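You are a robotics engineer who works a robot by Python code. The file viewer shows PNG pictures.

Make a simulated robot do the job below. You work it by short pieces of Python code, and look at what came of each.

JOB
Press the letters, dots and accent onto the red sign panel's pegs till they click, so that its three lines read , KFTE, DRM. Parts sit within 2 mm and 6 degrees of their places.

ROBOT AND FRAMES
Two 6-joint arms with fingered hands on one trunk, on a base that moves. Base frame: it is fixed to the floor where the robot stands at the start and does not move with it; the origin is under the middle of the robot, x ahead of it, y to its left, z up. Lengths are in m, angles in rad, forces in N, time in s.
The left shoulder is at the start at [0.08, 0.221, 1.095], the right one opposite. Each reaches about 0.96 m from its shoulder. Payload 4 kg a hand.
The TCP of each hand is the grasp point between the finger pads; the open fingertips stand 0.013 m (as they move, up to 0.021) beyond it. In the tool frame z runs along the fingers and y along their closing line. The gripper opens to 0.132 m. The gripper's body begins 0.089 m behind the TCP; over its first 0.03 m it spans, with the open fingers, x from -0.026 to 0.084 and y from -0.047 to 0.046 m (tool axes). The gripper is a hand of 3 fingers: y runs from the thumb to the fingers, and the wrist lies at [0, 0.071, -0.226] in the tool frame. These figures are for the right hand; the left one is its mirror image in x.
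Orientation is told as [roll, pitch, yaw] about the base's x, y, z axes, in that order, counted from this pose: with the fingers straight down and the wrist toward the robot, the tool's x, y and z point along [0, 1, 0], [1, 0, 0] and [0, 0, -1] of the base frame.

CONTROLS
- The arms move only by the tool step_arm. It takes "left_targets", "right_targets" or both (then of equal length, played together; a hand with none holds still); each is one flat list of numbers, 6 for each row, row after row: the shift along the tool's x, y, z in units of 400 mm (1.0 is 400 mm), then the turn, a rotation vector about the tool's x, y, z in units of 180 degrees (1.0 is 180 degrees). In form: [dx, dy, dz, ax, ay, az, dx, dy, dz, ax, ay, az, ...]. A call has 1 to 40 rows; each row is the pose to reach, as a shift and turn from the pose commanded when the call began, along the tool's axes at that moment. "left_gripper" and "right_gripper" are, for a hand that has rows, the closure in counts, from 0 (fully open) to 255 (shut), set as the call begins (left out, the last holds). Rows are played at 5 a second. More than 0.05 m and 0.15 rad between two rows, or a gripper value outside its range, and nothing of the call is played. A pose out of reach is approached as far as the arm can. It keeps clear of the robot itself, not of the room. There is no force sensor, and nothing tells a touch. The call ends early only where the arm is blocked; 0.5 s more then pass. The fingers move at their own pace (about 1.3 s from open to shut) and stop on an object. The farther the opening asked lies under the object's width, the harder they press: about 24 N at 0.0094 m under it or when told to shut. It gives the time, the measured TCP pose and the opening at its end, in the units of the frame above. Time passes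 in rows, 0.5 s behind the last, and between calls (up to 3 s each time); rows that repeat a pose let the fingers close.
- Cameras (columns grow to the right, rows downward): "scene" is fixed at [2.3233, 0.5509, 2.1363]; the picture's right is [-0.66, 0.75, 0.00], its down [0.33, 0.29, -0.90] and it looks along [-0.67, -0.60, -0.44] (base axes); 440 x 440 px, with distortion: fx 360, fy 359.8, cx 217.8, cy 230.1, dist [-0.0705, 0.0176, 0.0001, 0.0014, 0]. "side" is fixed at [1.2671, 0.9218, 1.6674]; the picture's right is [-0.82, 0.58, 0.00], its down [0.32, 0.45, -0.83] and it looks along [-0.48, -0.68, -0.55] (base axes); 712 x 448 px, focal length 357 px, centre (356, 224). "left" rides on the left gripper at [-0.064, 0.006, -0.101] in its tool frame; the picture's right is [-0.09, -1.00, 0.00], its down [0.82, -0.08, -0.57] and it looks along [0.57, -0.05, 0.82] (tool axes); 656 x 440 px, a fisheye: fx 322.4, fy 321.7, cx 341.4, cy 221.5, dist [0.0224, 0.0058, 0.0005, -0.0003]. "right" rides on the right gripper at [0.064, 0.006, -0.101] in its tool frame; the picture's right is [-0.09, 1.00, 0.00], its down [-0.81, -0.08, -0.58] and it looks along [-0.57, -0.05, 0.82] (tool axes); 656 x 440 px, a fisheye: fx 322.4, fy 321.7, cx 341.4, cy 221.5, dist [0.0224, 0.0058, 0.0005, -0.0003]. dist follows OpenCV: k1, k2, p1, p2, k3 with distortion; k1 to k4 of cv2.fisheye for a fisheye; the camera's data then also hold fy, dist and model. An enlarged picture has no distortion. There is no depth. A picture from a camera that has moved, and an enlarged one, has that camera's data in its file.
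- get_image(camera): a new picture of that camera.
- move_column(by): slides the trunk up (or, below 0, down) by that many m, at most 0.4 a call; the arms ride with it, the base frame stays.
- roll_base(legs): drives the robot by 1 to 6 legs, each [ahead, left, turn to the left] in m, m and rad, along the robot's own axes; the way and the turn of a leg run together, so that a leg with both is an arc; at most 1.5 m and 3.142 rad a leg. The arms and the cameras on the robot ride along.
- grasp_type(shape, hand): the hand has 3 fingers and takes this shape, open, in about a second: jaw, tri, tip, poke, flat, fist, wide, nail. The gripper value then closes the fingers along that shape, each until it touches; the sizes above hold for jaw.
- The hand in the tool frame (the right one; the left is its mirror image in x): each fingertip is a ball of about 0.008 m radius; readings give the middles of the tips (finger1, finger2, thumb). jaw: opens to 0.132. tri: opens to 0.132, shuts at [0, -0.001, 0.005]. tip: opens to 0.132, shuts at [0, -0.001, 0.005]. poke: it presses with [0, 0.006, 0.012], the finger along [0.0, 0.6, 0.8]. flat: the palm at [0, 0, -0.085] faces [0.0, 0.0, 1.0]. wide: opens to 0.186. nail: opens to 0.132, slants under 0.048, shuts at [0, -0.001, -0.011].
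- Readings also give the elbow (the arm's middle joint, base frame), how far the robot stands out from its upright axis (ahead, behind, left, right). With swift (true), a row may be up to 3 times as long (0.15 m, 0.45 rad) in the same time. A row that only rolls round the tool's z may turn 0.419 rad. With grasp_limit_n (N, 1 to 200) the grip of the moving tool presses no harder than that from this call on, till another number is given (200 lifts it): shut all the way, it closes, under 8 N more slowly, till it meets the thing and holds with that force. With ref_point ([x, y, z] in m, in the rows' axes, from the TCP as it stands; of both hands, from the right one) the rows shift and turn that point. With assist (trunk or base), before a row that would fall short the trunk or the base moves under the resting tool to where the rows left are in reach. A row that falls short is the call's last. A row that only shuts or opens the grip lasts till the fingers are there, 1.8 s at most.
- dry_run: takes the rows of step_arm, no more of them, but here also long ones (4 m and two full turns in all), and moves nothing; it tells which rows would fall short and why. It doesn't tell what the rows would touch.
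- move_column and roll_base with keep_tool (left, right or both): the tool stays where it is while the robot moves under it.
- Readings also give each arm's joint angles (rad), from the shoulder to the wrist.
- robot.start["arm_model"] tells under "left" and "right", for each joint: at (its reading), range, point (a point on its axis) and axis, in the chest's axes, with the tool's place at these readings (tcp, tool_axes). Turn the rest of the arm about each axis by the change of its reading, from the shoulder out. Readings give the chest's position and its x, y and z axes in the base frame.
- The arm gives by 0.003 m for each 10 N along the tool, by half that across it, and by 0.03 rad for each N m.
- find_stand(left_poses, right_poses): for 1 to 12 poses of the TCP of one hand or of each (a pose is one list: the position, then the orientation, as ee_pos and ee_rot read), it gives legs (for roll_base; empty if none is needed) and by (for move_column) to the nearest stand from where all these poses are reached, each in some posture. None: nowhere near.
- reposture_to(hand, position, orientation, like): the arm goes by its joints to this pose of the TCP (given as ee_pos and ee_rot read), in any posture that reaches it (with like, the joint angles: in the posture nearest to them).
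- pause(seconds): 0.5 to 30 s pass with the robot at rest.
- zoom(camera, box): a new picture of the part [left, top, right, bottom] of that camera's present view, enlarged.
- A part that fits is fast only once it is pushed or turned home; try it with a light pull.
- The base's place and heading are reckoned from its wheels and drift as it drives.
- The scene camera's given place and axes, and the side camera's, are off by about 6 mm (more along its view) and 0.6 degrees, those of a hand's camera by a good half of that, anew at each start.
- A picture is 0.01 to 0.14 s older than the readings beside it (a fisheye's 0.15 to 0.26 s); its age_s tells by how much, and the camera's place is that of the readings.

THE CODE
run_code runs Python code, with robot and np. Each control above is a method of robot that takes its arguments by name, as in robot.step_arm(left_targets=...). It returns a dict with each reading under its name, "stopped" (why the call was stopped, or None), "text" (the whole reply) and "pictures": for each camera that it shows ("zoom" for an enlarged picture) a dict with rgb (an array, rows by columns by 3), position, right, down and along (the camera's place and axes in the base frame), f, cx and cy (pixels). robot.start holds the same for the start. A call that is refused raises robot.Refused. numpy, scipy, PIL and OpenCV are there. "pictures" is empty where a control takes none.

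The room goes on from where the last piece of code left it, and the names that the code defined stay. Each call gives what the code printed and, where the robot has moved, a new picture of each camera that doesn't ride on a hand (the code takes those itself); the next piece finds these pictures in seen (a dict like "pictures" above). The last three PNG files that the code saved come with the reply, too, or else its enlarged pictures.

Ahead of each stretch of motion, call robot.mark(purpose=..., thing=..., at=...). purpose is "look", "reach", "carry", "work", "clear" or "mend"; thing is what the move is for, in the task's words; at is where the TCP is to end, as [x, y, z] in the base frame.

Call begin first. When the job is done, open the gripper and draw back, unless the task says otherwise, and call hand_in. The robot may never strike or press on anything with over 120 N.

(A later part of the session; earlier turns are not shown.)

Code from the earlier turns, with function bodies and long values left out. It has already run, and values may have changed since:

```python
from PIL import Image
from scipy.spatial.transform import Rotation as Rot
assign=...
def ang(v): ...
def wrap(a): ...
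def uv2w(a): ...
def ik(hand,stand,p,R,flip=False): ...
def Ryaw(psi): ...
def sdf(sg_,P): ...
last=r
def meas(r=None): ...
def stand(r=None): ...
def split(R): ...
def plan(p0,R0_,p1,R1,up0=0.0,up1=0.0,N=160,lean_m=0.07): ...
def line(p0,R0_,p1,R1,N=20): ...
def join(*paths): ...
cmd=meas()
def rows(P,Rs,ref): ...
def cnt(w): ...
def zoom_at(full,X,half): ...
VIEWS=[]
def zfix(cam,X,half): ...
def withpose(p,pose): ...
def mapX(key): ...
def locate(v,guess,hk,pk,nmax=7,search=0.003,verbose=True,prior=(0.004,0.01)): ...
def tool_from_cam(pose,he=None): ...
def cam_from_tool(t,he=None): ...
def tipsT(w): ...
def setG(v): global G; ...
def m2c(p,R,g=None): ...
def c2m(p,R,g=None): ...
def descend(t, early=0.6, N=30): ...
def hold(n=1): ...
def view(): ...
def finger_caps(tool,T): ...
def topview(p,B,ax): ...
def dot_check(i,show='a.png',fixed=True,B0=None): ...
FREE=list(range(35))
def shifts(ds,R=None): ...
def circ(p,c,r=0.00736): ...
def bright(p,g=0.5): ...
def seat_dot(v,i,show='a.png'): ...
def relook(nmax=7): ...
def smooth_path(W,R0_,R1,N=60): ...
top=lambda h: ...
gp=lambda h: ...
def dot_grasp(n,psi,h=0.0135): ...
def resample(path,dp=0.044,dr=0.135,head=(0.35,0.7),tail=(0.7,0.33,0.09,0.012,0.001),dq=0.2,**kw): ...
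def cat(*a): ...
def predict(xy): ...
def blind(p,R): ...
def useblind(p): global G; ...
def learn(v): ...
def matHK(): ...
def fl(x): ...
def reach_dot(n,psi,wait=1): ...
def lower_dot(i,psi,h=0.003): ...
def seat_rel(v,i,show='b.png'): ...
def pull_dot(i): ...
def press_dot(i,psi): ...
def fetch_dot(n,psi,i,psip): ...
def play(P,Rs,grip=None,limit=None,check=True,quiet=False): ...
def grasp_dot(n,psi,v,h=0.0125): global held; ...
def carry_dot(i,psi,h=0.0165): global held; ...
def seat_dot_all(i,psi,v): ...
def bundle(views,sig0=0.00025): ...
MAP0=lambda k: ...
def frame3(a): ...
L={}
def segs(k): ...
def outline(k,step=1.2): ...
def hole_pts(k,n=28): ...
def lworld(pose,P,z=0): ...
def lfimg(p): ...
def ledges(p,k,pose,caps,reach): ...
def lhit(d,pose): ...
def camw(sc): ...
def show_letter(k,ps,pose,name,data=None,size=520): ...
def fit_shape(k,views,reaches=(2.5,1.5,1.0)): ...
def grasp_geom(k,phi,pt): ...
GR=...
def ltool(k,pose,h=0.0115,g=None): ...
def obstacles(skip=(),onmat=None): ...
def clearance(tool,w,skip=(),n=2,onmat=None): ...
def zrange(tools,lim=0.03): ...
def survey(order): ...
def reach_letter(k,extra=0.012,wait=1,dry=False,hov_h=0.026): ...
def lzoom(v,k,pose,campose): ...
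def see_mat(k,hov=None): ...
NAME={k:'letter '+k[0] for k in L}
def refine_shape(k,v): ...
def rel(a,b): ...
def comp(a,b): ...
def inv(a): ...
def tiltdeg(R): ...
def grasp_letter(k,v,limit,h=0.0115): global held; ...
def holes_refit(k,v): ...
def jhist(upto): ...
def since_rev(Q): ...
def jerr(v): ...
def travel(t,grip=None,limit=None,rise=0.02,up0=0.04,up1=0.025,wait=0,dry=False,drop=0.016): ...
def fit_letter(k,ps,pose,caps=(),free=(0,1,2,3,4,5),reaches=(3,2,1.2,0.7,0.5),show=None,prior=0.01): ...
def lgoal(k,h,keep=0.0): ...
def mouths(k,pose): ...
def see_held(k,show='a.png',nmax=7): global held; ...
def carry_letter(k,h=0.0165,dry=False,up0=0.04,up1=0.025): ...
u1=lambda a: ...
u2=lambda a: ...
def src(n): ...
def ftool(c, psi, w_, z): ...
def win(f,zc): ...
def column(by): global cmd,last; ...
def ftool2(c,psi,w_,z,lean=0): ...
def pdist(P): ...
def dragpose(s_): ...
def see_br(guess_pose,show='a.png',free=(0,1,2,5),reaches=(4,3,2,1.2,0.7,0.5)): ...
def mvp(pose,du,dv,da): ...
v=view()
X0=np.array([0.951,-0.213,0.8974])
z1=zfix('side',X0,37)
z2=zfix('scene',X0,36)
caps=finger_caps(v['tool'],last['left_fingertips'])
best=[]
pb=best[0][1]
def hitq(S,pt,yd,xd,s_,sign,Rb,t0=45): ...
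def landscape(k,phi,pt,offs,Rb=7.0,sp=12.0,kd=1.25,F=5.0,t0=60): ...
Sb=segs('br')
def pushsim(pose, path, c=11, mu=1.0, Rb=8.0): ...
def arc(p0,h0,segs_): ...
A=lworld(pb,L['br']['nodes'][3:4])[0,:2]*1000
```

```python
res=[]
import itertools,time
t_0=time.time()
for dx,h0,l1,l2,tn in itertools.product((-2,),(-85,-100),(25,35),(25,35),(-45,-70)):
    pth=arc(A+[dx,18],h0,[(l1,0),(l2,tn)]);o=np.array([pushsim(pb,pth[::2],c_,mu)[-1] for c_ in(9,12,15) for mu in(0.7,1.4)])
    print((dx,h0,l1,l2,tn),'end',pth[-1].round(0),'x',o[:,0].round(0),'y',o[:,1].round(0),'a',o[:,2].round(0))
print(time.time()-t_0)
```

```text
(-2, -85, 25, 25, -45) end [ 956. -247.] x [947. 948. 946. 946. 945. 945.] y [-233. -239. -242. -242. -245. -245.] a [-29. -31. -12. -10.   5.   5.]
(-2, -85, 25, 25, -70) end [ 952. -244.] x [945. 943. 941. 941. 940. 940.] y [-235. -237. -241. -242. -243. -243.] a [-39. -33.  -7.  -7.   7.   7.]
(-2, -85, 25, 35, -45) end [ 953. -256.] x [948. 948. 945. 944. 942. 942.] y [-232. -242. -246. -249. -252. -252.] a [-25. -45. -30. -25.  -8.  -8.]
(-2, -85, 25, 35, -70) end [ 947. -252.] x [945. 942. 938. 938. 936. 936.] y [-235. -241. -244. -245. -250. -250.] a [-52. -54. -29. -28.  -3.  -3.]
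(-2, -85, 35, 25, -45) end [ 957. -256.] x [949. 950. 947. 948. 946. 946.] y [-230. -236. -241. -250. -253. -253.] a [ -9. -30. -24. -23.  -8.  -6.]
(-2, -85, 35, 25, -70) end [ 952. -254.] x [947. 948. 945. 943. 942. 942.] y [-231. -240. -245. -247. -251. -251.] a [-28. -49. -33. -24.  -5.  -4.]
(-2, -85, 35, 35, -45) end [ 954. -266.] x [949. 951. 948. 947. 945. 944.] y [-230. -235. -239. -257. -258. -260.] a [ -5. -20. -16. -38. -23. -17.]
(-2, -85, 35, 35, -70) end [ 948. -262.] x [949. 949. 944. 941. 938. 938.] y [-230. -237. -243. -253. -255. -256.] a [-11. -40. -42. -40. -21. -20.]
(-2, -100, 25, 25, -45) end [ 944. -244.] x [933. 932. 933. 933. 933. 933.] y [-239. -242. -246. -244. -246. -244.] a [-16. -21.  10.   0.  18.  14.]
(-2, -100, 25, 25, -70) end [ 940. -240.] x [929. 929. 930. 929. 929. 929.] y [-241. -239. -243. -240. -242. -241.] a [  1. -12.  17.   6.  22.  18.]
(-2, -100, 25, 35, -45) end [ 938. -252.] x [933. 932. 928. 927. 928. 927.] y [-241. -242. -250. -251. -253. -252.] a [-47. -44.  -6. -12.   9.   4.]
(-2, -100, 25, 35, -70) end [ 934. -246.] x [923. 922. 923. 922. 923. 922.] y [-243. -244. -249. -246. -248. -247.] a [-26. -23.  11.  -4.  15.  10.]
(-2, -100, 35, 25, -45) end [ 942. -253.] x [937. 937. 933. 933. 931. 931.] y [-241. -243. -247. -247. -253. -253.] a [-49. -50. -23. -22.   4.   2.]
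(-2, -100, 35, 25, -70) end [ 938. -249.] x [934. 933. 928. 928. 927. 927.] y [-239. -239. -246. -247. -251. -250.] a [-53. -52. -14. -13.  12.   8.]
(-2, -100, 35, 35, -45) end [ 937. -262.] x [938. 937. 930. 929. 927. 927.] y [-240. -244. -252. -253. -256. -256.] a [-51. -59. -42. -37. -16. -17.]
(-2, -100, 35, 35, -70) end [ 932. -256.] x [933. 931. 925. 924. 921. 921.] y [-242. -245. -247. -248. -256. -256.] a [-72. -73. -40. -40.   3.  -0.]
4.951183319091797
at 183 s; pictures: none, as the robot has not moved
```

```python
Rp=Ryaw(np.radians(160))@Rot.from_rotvec([np.radians(-13.5),0,0]).as_matrix();thT=np.array([0,-0.0492,0.0042])
tt=lambda xy,z:blind(np.r_[np.array(xy)/1000,z]-Rp@thT,Rp)
pth=arc(A+[-1,18],-101,[(27,0),(35,-48)]);zt=0.8945
print('finger z',(tt(pth[0],zt)[0]-predict(pth[0]/1000)+tipsT(0.08)@Rp.T)[:,2], 'end',pth[-1])
print([pushsim(pb,pth[::2],c_,1.2)[-1][:3].round(0).tolist() for c_ in(9,12,15)])
t_up=tt(pth[0],0.9135)
p1=plan(cmd[0],cmd[1],t_up[0],Rp,0.006,0.022)
p2=line(t_up[0],Rp,tt(pth[0],zt+0.001)[0],Rp,N=8)
ra=resample(join(p1,p2),dp=0.02,head=(0.4,0.8),tail=(0.6,0.4,0.3,0.2))
rb=resample((np.array([tt(q,zt)[0] for q in pth[::8]]+[tt(pth[-1],zt)[0]]),[Rp]*(len(pth[::8])+1)),dp=0.007,head=(0.3,0.6,0.8),tail=(0.7,0.35,0.05))
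rs=cat(ra,rb);print(len(ra[0]),len(rb[0]))
for p_,R_ in zip(*ra):
    b=p_-predict(p_[:2])+tipsT(0.08)@R_.T;print(b[2].round(4),b[:2,2].round(4),ik('left',stand(),p_,R_).round(2))
print(robot.dry_run(left_targets=rows(*rs,cmd))['text'][:200])
```

```text
finger z [0.9166 0.9168 0.8948] end [ 937.4758 -252.706 ]
[[934.0, -241.0, -57.0], [929.0, -245.0, -29.0], [926.0, -252.0, -2.0]]
18 12
[ 0.8811 -0.324   0.9268] [0.9259 0.9262] [ 1.06  0.92  0.7   0.66 -1.88  1.27]
[ 0.8865 -0.3202  0.9287] [0.9277 0.9283] [ 1.07  0.9   0.74  0.68 -1.85  1.37]
[ 0.8934 -0.3148  0.9303] [0.9294 0.9304] [ 1.08  0.88  0.79  0.69 -1.81  1.49]
[ 0.9006 -0.3086  0.9314] [0.9311 0.9325] [ 1.09  0.86  0.83  0.69 -1.77  1.61]
[ 0.9078 -0.3016  0.932 ] [0.9327 0.9344] [ 1.1   0.84  0.88  0.68 -1.72  1.72]
[ 0.915  -0.2938  0.9322] [0.9344 0.9364] [ 1.11  0.82  0.92  0.67 -1.68  1.84]
[ 0.9222 -0.2852  0.9321] [0.936  0.9382] [ 1.12  0.8   0.95  0.64 -1.63  1.95]
[ 0.929  -0.2757  0.9316] [0.9377 0.94  ] [ 1.12  0.79  0.99  0.6  -1.59  2.06]
[ 0.9356 -0.2655  0.9309] [0.9393 0.9416] [ 1.13  0.78  1.01  0.55 -1.54  2.17]
[ 0.9417 -0.2546  0.9299] [0.9408 0.943 ] [ 1.13  0.77  1.04  0.49 -1.51  2.29]
[ 0.9473 -0.243   0.9285] [0.942  0.9439] [ 1.13  0.76  1.05  0.43 -1.47  2.4 ]
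[ 0.9524 -0.2308  0.9267] [0.9428 0.9444] [ 1.13  0.76  1.06  0.36 -1.44  2.52]
[ 0.9568 -0.2181  0.9243] [0.9429 0.944 ] [ 1.13  0.76  1.06  0.28 -1.41  2.63]
[ 0.9604 -0.205   0.9203] [0.9412 0.9417] [ 1.12  0.76  1.05  0.19 -1.38  2.75]
[ 0.962  -0.1983  0.9131] [0.935  0.9352] [ 1.12  0.76  1.03  0.15 -1.35  2.8 ]
[ 0.962  -0.1983  0.9054] [0.9273 0.9275] [ 1.12  0.75  1.01  0.15 -1.33  2.8 ]
[ 0.962  -0.1983  0.8996] [0.9215 0.9217] [ 1.12  0.75  1.    0.15 -1.32  2.8 ]
[ 0.962  -0.1983  0.8958] [0.9176 0.9178] [ 1.12  0.75  0.99  0.15 -1.31  2.8 ]
every row is in reach
left fingertips at the last pose, as now bent (base frame): [[0.857, -0.219, 0.915], [0.849, -0.241, 0.915], [0.941, -0.262, 0.893]]
at 183 s; pictures: scene, side
```

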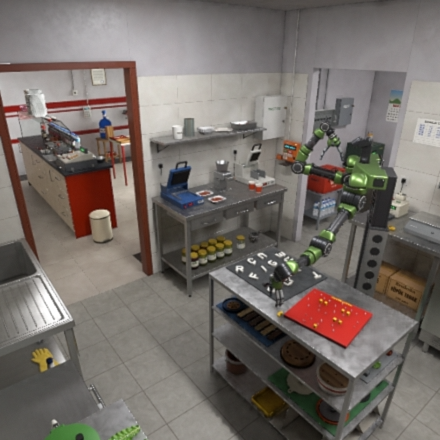

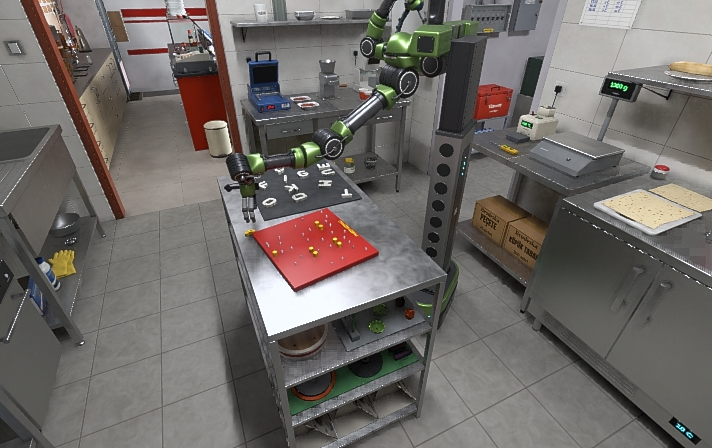

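```python
robot.mark(purpose='mend',thing='accent (breve)',at=fl(rs[0][-1]))
play(*rs);useblind(rs[0][-1]-predict(rs[0][-1][:2]))
def find_br(X0,angs,show='a.png'):
    v=view();guess=cam_from_tool(c2m(*cmd));locate(v,guess,matHK(),FREE,search=0.004,nmax=6,verbose=False);setG(v)
    z1=zfix('side',X0,37);z2=zfix('scene',X0,36);v['lz']=zoom_at(withpose(v['full'],v['pose']),X0,75)
    v['ps']=[withpose(v['lz'],v['pose']),z1,z2];caps=finger_caps(v['tool'],last['left_fingertips']);v['caps']=caps;best=[]
    for g in angs:
        q,info=fit_letter('br',v['ps'],g,caps,free=(0,1,5),reaches=(4,3,2,1.2,0.7))
        best.append((-sum(a+b for a,b in info['n']),q,info))
    best.sort(key=lambda o:o[0]);b=best[0];print(len(v['ob']),b[1][0],np.degrees(ang(b[1][1][:2,1])).round(1),b[2]);v['letter']=b[1]
    show_letter('br',v['ps'],b[1],show,size=560);return v
gs=[(np.r_[o[:2]/1000,0.8974],frame3(np.radians(o[2]))) for o in [pushsim(pb,pth[::2],c_,1.2)[-1] for c_ in(8,9,10,11,12,13,14,15,17)]]
v=find_br(np.array([0.93,-0.245,0.8974]),gs)
Image.fromarray(v['full']['rgb']).resize((1312,880),Image.BICUBIC).save('b.png')
```

```text
rows 30 stopped None t 189.2 pos [ 0.8976 -0.2452  0.9094] err mm [-1.8  1.9  2.6] rot err [ 0.09 -0.07 -0.23] w 0.0793 chest 1.3682
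tool in map [ 0.8938 -0.2372  0.9105] yaw 159.69 lean [ 4.66 12.56] cmd-map mm [ 5.6 -9.9 -3.7] [0.02 0.1  0.31]
12 [ 0.9259 -0.2537  0.8974] 12.4 {'n': [(50, 56), (51, 56), (42, 33)], 'res': [0.07, 0.31, 0.09], 'grow': [-0.45, -0.04, -0.07, -0.01, -0.04, 0.01]}
at 189 s; pictures: scene, side, a.png, b.png
```

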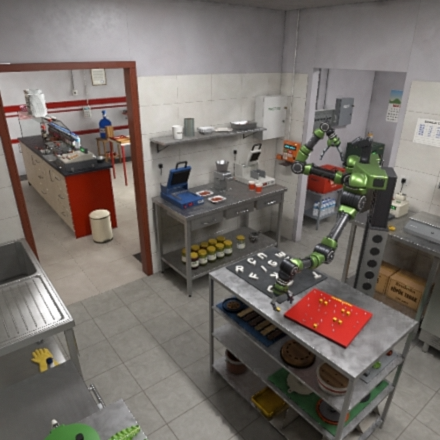

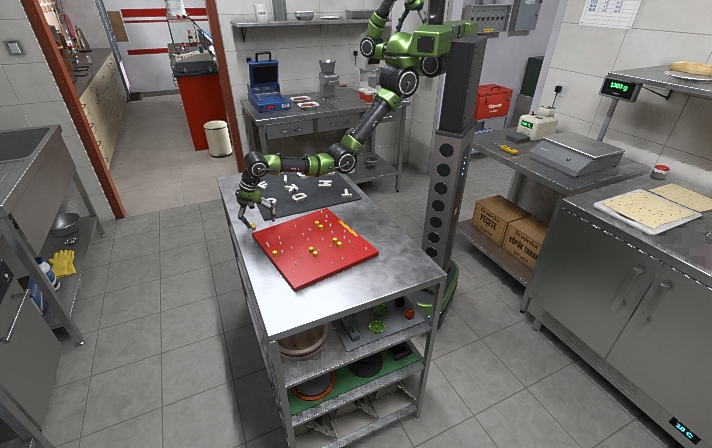

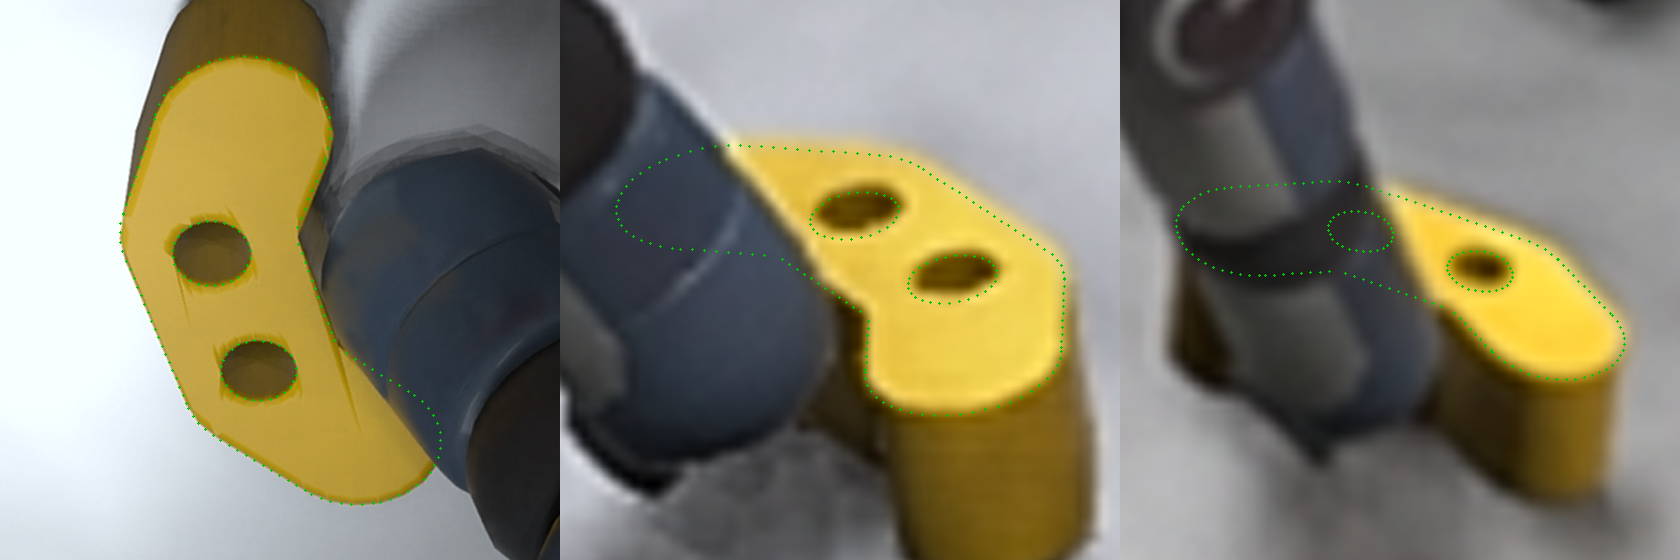

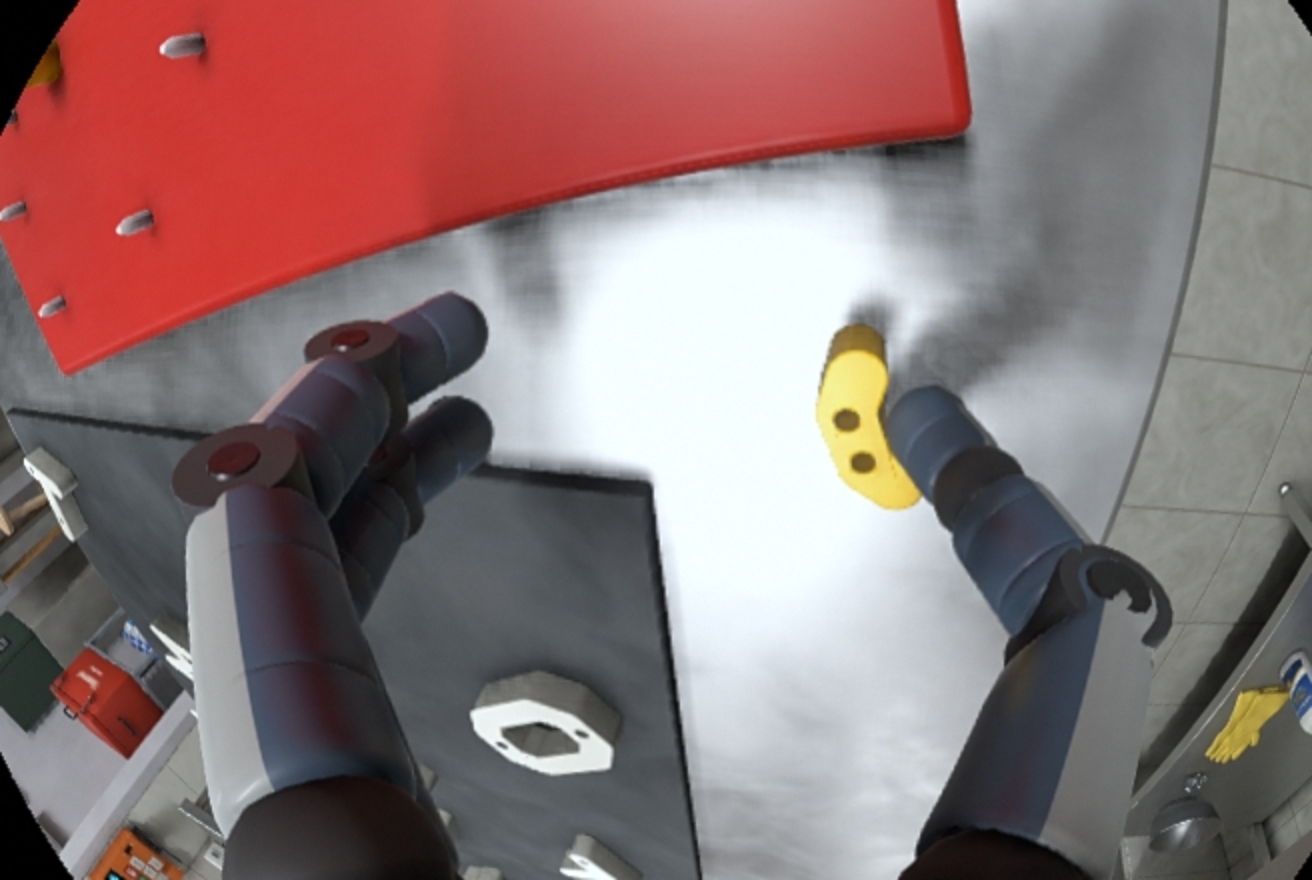

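```python
pb=v['letter'];thp=v['tool'][0]+v['tool'][1]@np.array(last['left_fingertips'][2]);print('thumb',thp,'in breve frame',((thp-pb[0])@pb[1]*1000).round(1))
for h0,ln in itertools.product((-100,-115,-130),(10,14,18)):
    pt2=arc(thp[:2]*1000,h0,[(ln,0)]);print(h0,ln,[pushsim(pb,pt2,c_,1.2)[-1].round(0).tolist() for c_ in(13,16,20)])
print([ (c_,pushsim((np.array([0.9491,-0.2176,0.8974]),frame3(np.radians(87.6))),pth[::2],c_,1.2)[-1].round(0).tolist()) for c_ in(16,18,20)])
s=stand()
for ps_ in(160,162,164,166):print(ps_,ik('left',s,*blind(np.array([0.921,-0.255,0.897]),Ryaw(np.radians(ps_)))))
```

```text
thumb [ 0.9378 -0.2536  0.895 ] in breve frame [ 2.4 11.6 -2.4]
-100 10 [[925.0, -260.0, -2.0, 3.0, 11.0], [925.0, -261.0, 1.0, 3.0, 11.0], [925.0, -262.0, 4.0, 3.0, 11.0]]
-100 14 [[925.0, -263.0, -8.0, 3.0, 11.0], [925.0, -264.0, -3.0, 3.0, 11.0], [924.0, -265.0, 1.0, 3.0, 11.0]]
-100 18 [[924.0, -265.0, -13.0, 4.0, 12.0], [924.0, -267.0, -7.0, 3.0, 11.0], [924.0, -268.0, -2.0, 3.0, 11.0]]
-115 10 [[923.0, -260.0, -3.0, 3.0, 11.0], [923.0, -260.0, 1.0, 3.0, 11.0], [922.0, -261.0, 4.0, 3.0, 11.0]]
-115 14 [[921.0, -262.0, -9.0, 3.0, 11.0], [921.0, -263.0, -4.0, 3.0, 11.0], [921.0, -264.0, 0.0, 3.0, 11.0]]
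-115 18 [[920.0, -265.0, -15.0, 3.0, 11.0], [920.0, -266.0, -9.0, 3.0, 11.0], [919.0, -267.0, -3.0, 3.0, 11.0]]
-130 10 [[920.0, -260.0, -1.0, 1.0, 11.0], [920.0, -259.0, -0.0, 3.0, 11.0], [920.0, -259.0, 3.0, 3.0, 11.0]]
-130 14 [[918.0, -263.0, -5.0, 1.0, 11.0], [918.0, -261.0, -5.0, 3.0, 11.0], [918.0, -262.0, -1.0, 3.0, 11.0]]
-130 18 [[915.0, -265.0, -9.0, 1.0, 11.0], [916.0, -263.0, -10.0, 3.0, 11.0], [915.0, -264.0, -4.0, 3.0, 11.0]]
[(16, [926.0, -252.0, 3.0, 1.0, 11.0]), (18, [926.0, -252.0, 10.0, 2.0, 11.0]), (20, [926.0, -253.0, 20.0, 3.0, 11.0])]
160 [ 1.027   0.5914  1.2043  0.1722 -1.118   2.8788]
162 [ 1.0228  0.5897  1.2072  0.145  -1.1132  2.9208]
164 [ 1.0187  0.5883  1.2097  0.1174 -1.1092  2.9631]
166 [ 1.0145  0.5872  1.2115  0.0896 -1.106   3.0055]
at 189 s; pictures: none, as the robot has not moved
```

```python
p0=cmd[0];d=np.array([np.cos(np.radians(-105)),np.sin(np.radians(-105)),0])
P_=[p0+d*x/1000 for x in(2,7,12.5,16.5,18)]+[p0+d*0.018+np.array(x)/1000 for x in((2,0.5,3),(4,1,11),(4.5,1,19))]
ex=(np.array([0.9228,-0.2672,0.8974]),frame3(np.radians(-5)))
GR['br']=grasp_geom('br',163,(-7.0,-3));print(GR['br'])
g=ltool('br',ex,0.0102);hov=(g[0]+[0,0,0.024],g[1])
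robot.mark(purpose='mend',thing='accent (breve)',at=fl(m2c(*g)[0]))
t=m2c(*hov)
play(np.array(P_),[cmd[1]]*len(P_),quiet=True)
rs=resample(smooth_path([cmd[0],(cmd[0]+t[0])/2+[0,0,0.006],t[0]],cmd[1],t[1]),dp=0.01,dr=0.075,head=(0.7,),tail=(0.5,0.15,0.02))
play(*rs,grip=cnt(0.022))
v=find_br(ex[0],[mvp(ex,0,0,da) for da in(0,-6,6)])
print(last['left_fingertips'])
```

```text
{'phi': 163, 'c': array([-6.587 , -1.6492]), 'w': np.float64(0.008675000000005362), 'ang': (-19, 16, 19), 'df': np.float64(-0.2)}
rows 8 stopped None t 193.4 pos [ 0.9269 -0.2684  0.9219] err mm [-0.4  2.   3.3] rot err [-0.02 -0.1   0.11] w 0.0227 chest 1.3682
tool in map [ 0.9216 -0.2598  0.9229] yaw 158.33 lean [-0.02  0.05] cmd-map mm [  5.7 -10.6  -4.3] [ 0.04  0.05 -0.01]
2 [ 0.9199 -0.2601  0.8974] -11.2 {'n': [(57, 56), (57, 56), (61, 56)], 'res': [0.12, 0.24, 0.16], 'grow': [-0.37, -0.06, -0.15, 0.03, 0.01, 0.05]}
[[-0.0121, 0.019, 0.0048], [0.0117, 0.0198, 0.005], [0.0, -0.0177, 0.0038]]
at 193 s; pictures: scene, side, a.png
```

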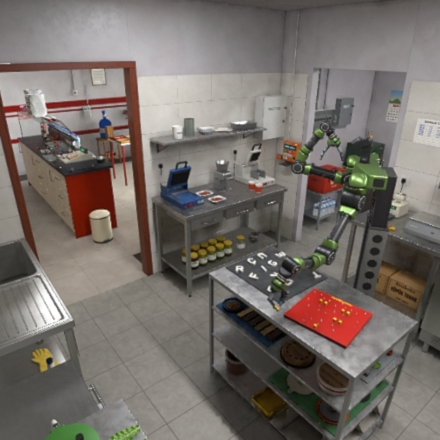

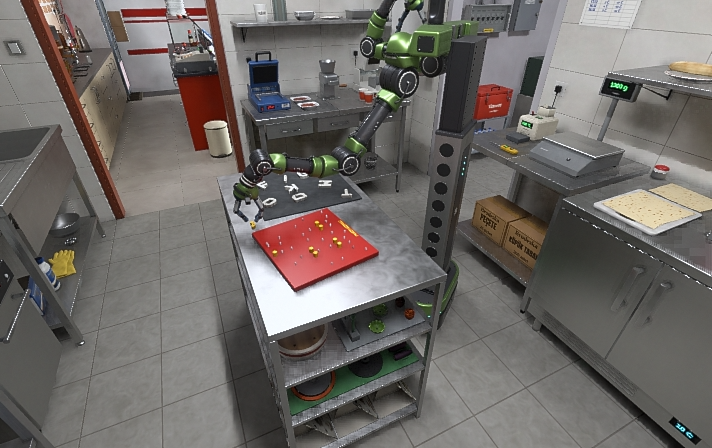

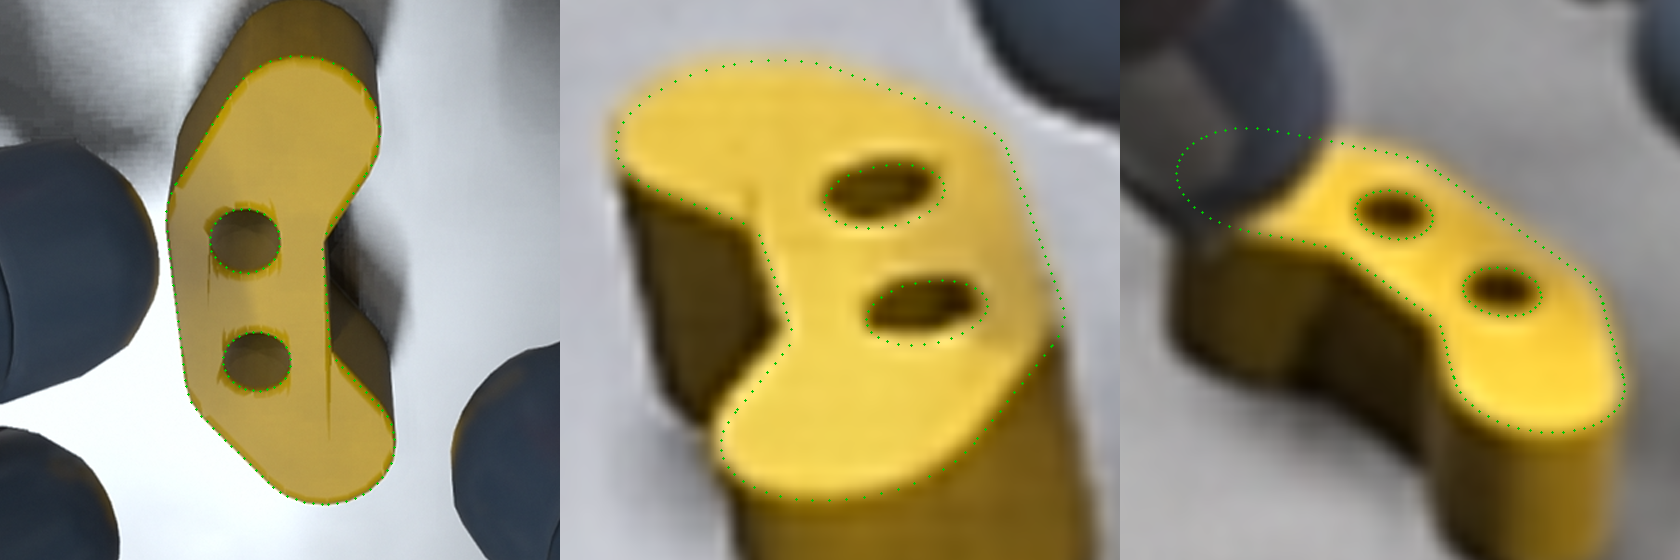

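```python
ph,info=fit_letter('br',v['ps'][:1],v['letter'],v['caps'],free=(0,1,5),reaches=(1.5,1,0.6));print(ph[0],np.degrees(ang(ph[1][:2,1])),info)
want=ltool('br',ph,0.0097);t=m2c(*want)
robot.mark(purpose='reach',thing=NAME['br'],at=fl(t[0]))
play(*resample(descend(t),dp=0.011,head=(0.6,),tail=(0.5,0.1)),quiet=True)
r=play(*hold(1),grip=255,limit=3)
def in_hand(k,guess,show='a.png',fixed=True):
    v=view();cp=cam_from_tool(c2m(*cmd));v['pose']=cp;tp=tool_from_cam(cp);v['tool']=tp;v['lz']=lzoom(v,k,guess,cp)
    caps=finger_caps(tp,last['left_fingertips']);ps=[withpose(v['lz'],cp)]
    pose,info=fit_letter(k,ps,guess,caps,show=show,reaches=(3,2.5,1.5,1,0.6,0.5));v['held']=rel(tp,pose);v['letter']=pose;h=v['held']
    print('t',last['clock'],'in hand',(h[0]*1000).round(2),'phi %.1f'%np.degrees(wrap(split(tp[1])[0]-ang(pose[1][:2,1]))),'tilt',tiltdeg(pose[1]),info)
    print('   balls in part frame',((np.array(last['left_fingertips'])-h[0])@h[1]*1000).round(1).tolist(),'w',last['left_gripper_width']);return v
w1=in_hand('br',ph,'a.png')
```

```text
[ 0.9199 -0.2601  0.8974] -10.883119617920764 {'n': [(52, 56)], 'res': [0.12], 'grow': [-0.22, -0.06]}
rows 1 stopped None t 196.1 pos [ 0.9258 -0.262   0.8955] err mm [0.6 1.9 2. ] rot err [0.04 0.1  0.36] w 0.0071 chest 1.3682
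t 196.1 in hand [ 4.34 -3.84 -2.13] phi 159.9 tilt [2.4 1.7] {'n': [(52, 56)], 'res': [0.11], 'grow': [-0.16, -0.04]}
   balls in part frame [[-21.0, -9.4, -8.1], [2.5, -17.0, -7.8], [-0.6, 9.8, -6.1]] w 0.0071
at 196 s; pictures: scene, side, a.png
```

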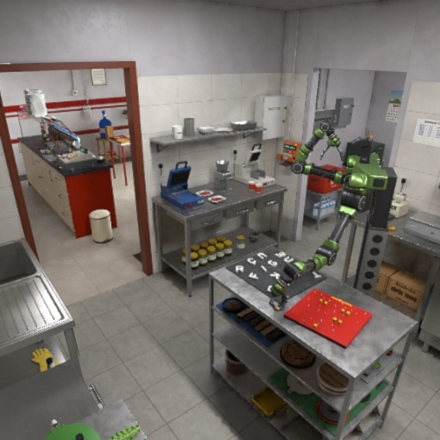

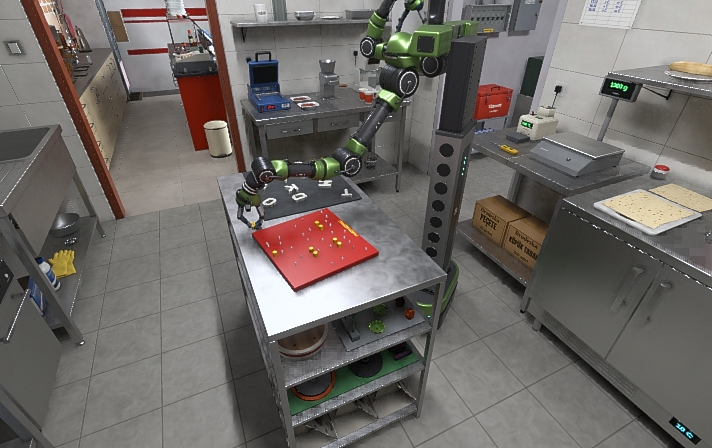

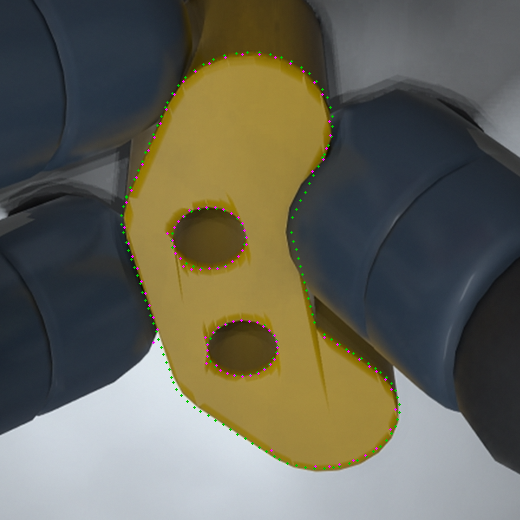

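```python
robot.mark(purpose='carry',thing=NAME['br'],at=fl(blind(*ltool('br',L['br']['goal'],0.0097))[0]))
play(*shifts([(0,0,1.5),(0,0,4.5),(0,0,7.5),(0,0,9),(0,0,9.3)]))
w2=in_hand('br',comp(c2m(*cmd),w1['held']),'a.png')
tp=w2['tool'];ps=[withpose(w2['lz'],w2['pose']),zfix('side',w2['letter'][0],37),zfix('scene',w2['letter'][0],36)]
q,info=fit_letter('br',ps,w2['letter'],finger_caps(tp,last['left_fingertips']),show='b.png',reaches=(2,1.5,1,0.6,0.5));h=rel(tp,q);print(q[0],(h[0]*1000).round(2),tiltdeg(q[1]),info)
print(((np.array(last['left_fingertips'])-h[0])@h[1]*1000).round(1).tolist())
```

```text
rows 5 stopped None t 197.3 pos [ 0.9245 -0.2626  0.9032] err mm [-0.7  1.3  0.4] rot err [0.04 0.1  0.36] w 0.0065 chest 1.3682
t 197.3 in hand [ 4.13 -3.52 -2.35] phi 159.9 tilt [2.7 1.4] {'n': [(45, 56)], 'res': [0.12], 'grow': [-0.17, -0.03]}
   balls in part frame [[-20.6, -9.2, -8.3], [2.8, -16.8, -7.9], [-0.2, 10.0, -6.4]] w 0.0065
[ 0.9196 -0.2616  0.9048] [ 7.27 -3.92  2.26] [0.  0.9] {'n': [(58, 56), (31, 56), (40, 45)], 'res': [0.12, 0.23, 0.18], 'grow': [-0.11, -0.1, -0.1, -0.04, -0.05, 0.07]}
[[-24.2, -8.3, -2.6], [-0.9, -16.2, -3.2], [-3.4, 10.6, -1.9]]
at 197 s; pictures: scene, side, a.png, b.png
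```

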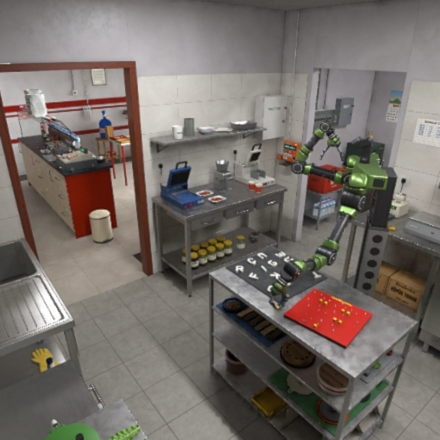

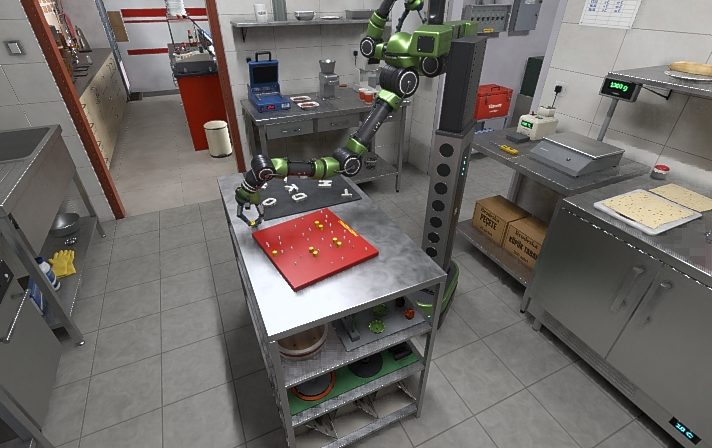

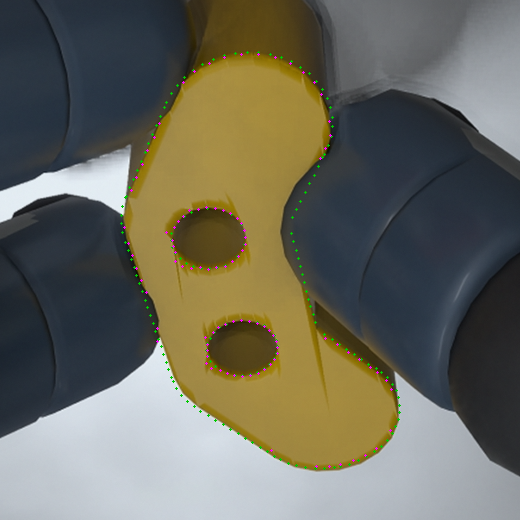

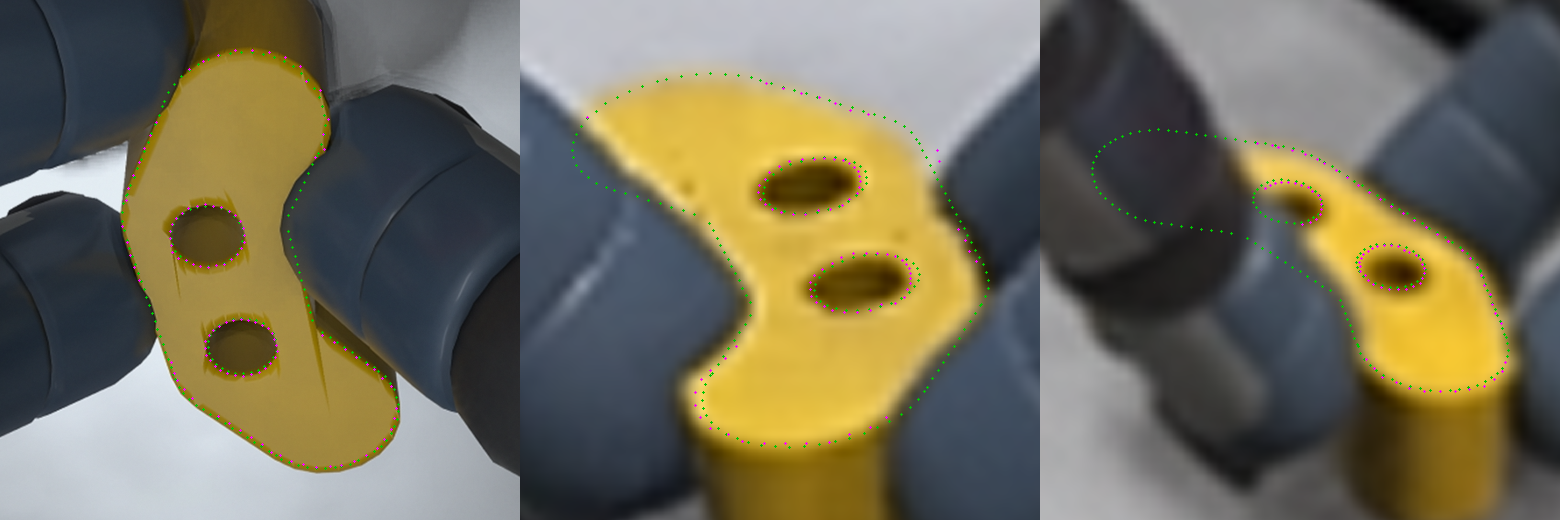

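```python
pm,Rm=meas();tp=(pm+(np.array([0.9216,-0.2598,0.9229])-np.array([0.9269,-0.2684,0.9219])),w2['tool'][1])
cp=cam_from_tool(tp);ps[0]=withpose(w2['lz'],cp)
q,info=fit_letter('br',ps,comp(tp,w2['held']),finger_caps(tp,last['left_fingertips']),reaches=(3,2,1.5,1,0.6,0.5));held=rel(tp,q);print((held[0]*1000).round(2),tiltdeg(q[1]),info)
print(((np.array(last['left_fingertips'])-held[0])@held[1]*1000).round(1).tolist())
hov=lgoal('br',0.0165);t=blind(*hov);print(hov[0],np.degrees(split(hov[1])[0]),np.degrees(split(hov[1])[1]))
rs=travel(t,rise=0.014,up0=0.04,up1=0.008,drop=0.008,dry=True);print(len(rs[0]))
```

```text
[ 4.92 -3.64 -1.2 ] [1.9 1.9] {'n': [(54, 56), (60, 56), (50, 56)], 'res': [0.09, 0.26, 0.31], 'grow': [-0.18, -0.02, -0.17, -0.06, -0.22, 0.17]}
[[-21.5, -9.0, -6.9], [1.9, -16.6, -7.0], [-1.1, 10.2, -5.2]]
[ 0.9356 -0.0759  0.9333] 159.1993002048443 [-1.6173 -2.1088 -0.    ]
0 [ 0.9252 -0.2639  0.9107] yaw 152 lean 0 [ 1.0447  0.6025  1.2356  0.2705 -1.1935  2.7281]
2 [ 0.9284 -0.2285  0.9399] yaw 154 lean 0 [ 1.1048  0.6156  1.2974  0.2902 -1.2668  2.7157]
4 [ 0.9357 -0.1501  0.9456] yaw 157 lean 2 [ 1.2375  0.6325  1.2804  0.351  -1.2737  2.6428]
6 [ 0.9402 -0.101   0.9425] yaw 159 lean 2 [ 1.3187  0.6548  1.229   0.3931 -1.2543  2.5869]
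8 [ 0.9417 -0.0847  0.9364] yaw 159 lean 3 [ 1.3451  0.6622  1.1969  0.4092 -1.2348  2.5619]
10 [ 0.9417 -0.0847  0.9306] yaw 159 lean 3 [ 1.3451  0.659   1.1855  0.4113 -1.2215  2.5558]
12 [ 0.9417 -0.0847  0.9301] yaw 159 lean 3 [ 1.3451  0.6587  1.1844  0.4115 -1.2202  2.5552]
every row is in reach
left fingertips at the last pose, as now bent (base frame): [[0.933, -0.069, 0.926], [0.924, -0.091, 0.927], [0.952, -0.089, 0.929]]
13
at 197 s; pictures: scene, side
```

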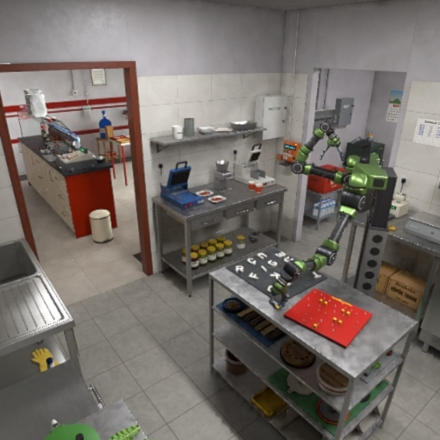

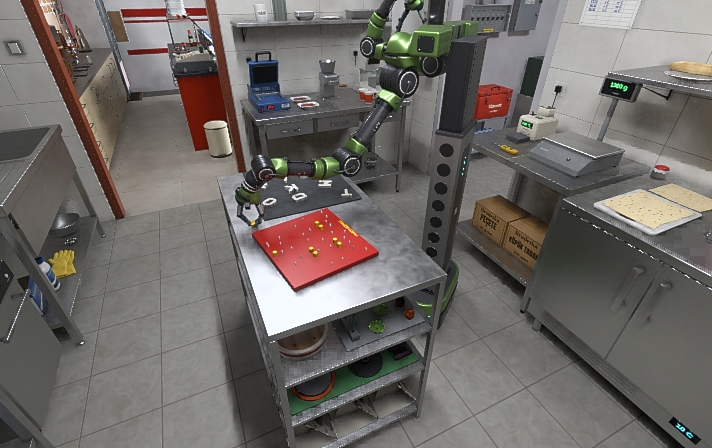

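```python
def level(tp,pose,f=1.0):
    z=pose[1][:,2];ax=np.cross(z,[0,0,1.]);return rel(tp,(pose[0],Rot.from_rotvec(ax*f).as_matrix()@pose[1]))
held=level(tp,q,0.7);hov=lgoal('br',0.0165);t=blind(*hov)
travel(t,rise=0.014,up0=0.04,up1=0.008,drop=0.008);useblind(hov[0])
for i in assign['br']: FREE.remove(i)
assert last['left_gripper_width']>0.003
v=see_held('br')
Image.fromarray(v['full']['rgb']).resize((1312,880),Image.BICUBIC).save('b.png')
```

```text
rows 13 stopped None t 200.3 pos [ 0.9402 -0.0859  0.9318] err mm [-1.5 -1.2  1.6] rot err [-0.09 -0.07 -0.21] w 0.0065 chest 1.3682
tool in map [ 0.9355 -0.0761  0.933 ] yaw 158.89 lean [-0.58 -0.56] cmd-map mm [ 6.1 -8.6 -2.8] [ 0.1  -0.07  0.31]
hand: mouths-pegs [[-0.03, -0.79, 15.13], [0.02, -1.1, 15.16]] tilt [-0.1 -0.7] {'n': [(71, 56)], 'res': [0.03], 'grow': [-0.04, -0.02]}
all:  mouths-pegs [[-0.13, -1.02, 14.87], [-0.09, -1.33, 14.94]] tilt [-0.4 -0.4] {'n': [(71, 56), (61, 56), (40, 38)], 'res': [0.04, 0.22, 0.32], 'grow': [-0.04, -0.02, -0.19, -0.06, -0.24, 0.09]}
refs 17 slid in hand [ 0.87 -0.13  1.17] static offset [ 6.1 -8.8 -3.2] tips [[-0.0123, 0.0125, 0.0048], [0.0123, 0.0116, 0.0052], [-0.0002, -0.0121, 0.0042]]
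at 200 s; pictures: scene, side, a.png, b.png
```

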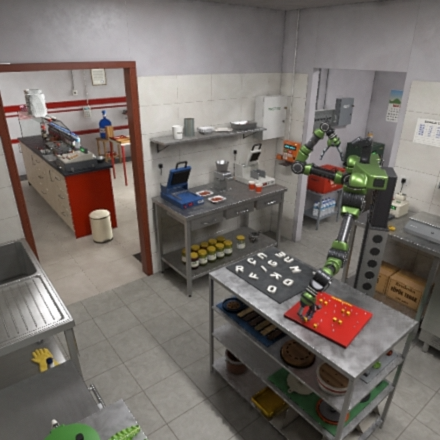

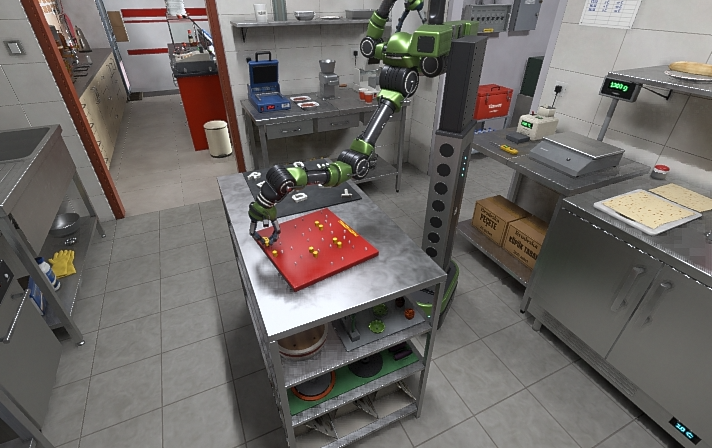

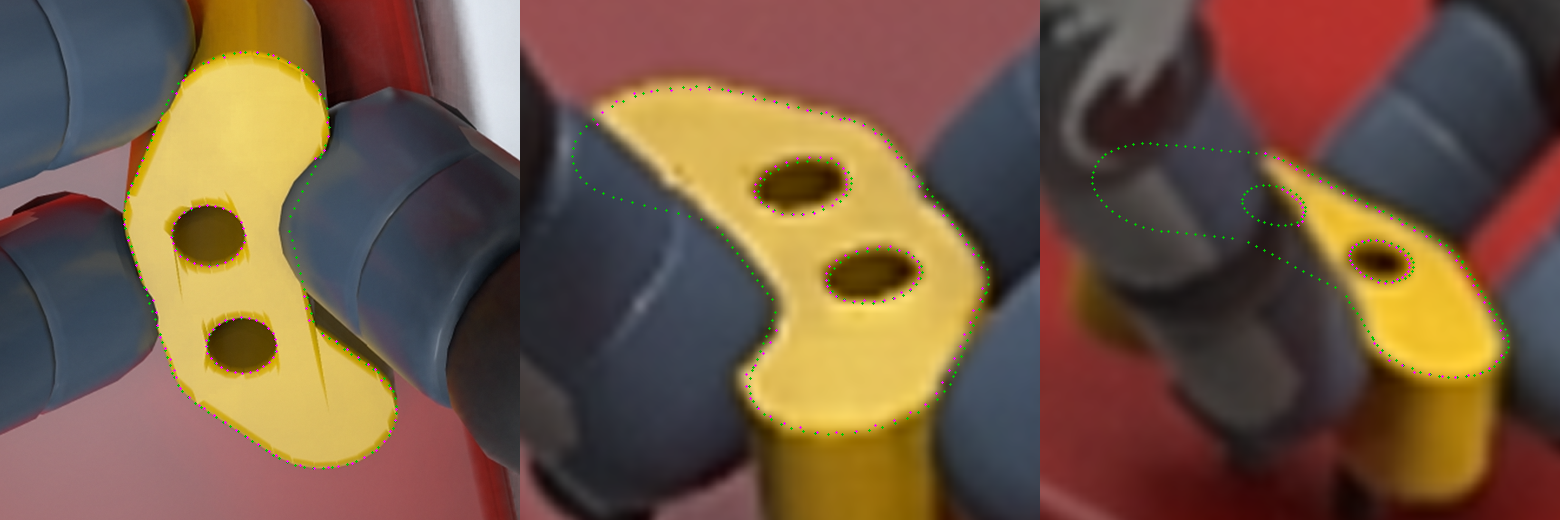

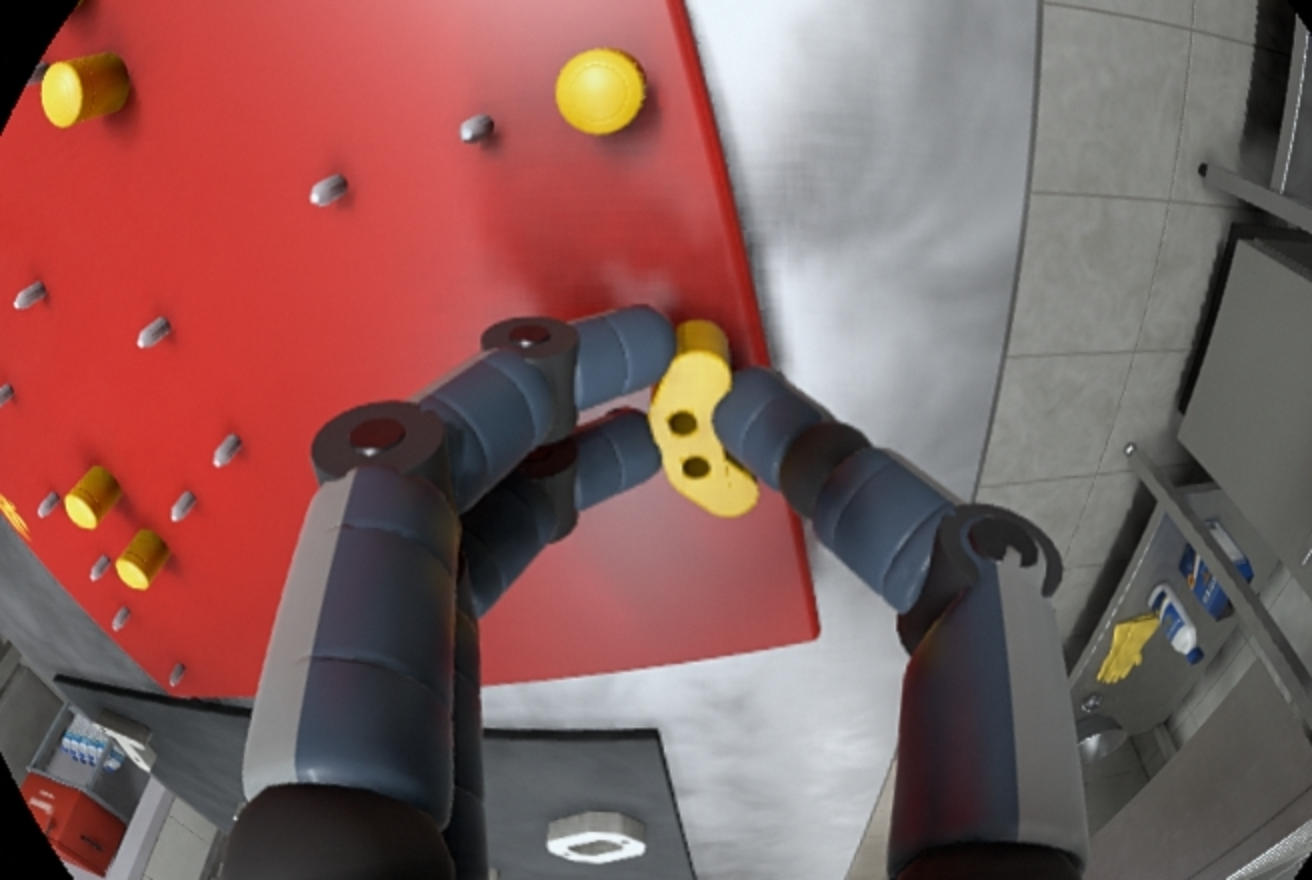

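```python
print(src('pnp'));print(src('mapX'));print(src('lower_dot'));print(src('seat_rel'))
for i in (33,34,31,32):
    A_=np.zeros((3,3));b_=np.zeros(3);n=0;rows_=[]
    for x in VIEWS:
        for o in x.get('ob',[]):
            if o[0][0]=='p' and o[0][1]==i:
                X=mapX(o[0]);d=x['pose'][1]@o[1];d=d/np.linalg.norm(d);c=x['pose'][0];rg=np.linalg.norm(X-c)
                if rg>0.22 or len(x['ob'])<6: continue
                M=(np.eye(3)-np.outer(d,d))/rg**2;A_+=M;b_+=M@c;n+=1;rows_.append((round(rg,2),((c+d*((X-c)@d)-X)*1000).round(1).tolist()))
    X=mapX(('p',i));dxy=np.linalg.solve(A_[:2,:2],(b_-A_@X)[:2]);print(i,n,(dxy*1000).round(2),rows_[-6:])
```

```text
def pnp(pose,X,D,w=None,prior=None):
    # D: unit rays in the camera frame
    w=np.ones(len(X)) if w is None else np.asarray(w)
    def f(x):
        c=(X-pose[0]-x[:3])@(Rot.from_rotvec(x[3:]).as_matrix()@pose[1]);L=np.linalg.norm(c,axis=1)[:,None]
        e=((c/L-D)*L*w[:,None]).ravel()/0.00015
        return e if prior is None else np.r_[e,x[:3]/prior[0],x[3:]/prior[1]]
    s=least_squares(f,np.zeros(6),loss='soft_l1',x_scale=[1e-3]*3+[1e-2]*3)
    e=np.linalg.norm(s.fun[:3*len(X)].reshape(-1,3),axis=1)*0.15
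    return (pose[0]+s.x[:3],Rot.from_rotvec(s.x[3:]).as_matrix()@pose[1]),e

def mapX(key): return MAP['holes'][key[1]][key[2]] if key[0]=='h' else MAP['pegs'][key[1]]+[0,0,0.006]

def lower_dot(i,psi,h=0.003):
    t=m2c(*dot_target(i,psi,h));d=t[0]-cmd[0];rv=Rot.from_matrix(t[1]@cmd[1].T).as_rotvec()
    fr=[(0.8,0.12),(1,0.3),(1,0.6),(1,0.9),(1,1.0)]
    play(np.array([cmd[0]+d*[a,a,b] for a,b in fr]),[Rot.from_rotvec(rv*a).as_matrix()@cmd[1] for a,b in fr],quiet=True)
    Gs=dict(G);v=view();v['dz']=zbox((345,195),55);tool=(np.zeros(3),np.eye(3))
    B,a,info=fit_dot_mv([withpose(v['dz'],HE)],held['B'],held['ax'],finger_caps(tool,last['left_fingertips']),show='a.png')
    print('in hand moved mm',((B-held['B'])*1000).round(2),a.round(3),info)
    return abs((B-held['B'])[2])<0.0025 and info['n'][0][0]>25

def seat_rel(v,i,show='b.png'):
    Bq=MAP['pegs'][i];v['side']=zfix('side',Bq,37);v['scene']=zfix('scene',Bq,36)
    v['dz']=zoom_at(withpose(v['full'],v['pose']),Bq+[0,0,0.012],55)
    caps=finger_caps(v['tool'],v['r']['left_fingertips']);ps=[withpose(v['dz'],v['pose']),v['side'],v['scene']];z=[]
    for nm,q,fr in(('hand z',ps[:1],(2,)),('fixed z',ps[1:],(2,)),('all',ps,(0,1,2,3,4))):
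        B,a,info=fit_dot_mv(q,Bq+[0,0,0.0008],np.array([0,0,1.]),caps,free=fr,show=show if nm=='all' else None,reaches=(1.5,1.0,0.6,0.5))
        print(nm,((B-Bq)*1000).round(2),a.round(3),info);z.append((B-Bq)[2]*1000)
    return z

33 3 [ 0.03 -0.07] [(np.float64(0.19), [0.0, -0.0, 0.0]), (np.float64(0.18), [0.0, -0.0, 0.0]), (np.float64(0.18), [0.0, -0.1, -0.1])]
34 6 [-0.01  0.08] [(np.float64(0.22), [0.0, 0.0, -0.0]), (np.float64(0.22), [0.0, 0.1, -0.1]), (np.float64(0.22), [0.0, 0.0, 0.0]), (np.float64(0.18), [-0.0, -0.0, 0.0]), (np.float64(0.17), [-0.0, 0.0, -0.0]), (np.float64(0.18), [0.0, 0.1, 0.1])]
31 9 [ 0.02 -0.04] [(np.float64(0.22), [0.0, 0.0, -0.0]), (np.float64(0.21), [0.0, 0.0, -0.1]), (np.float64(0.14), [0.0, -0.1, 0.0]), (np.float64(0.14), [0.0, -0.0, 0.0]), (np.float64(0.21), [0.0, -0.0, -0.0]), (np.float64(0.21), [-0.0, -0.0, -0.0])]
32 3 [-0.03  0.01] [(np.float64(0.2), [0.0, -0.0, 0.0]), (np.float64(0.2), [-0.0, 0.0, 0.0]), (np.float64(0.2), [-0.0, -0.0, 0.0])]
at 200 s; pictures: none, as the robot has not moved
```

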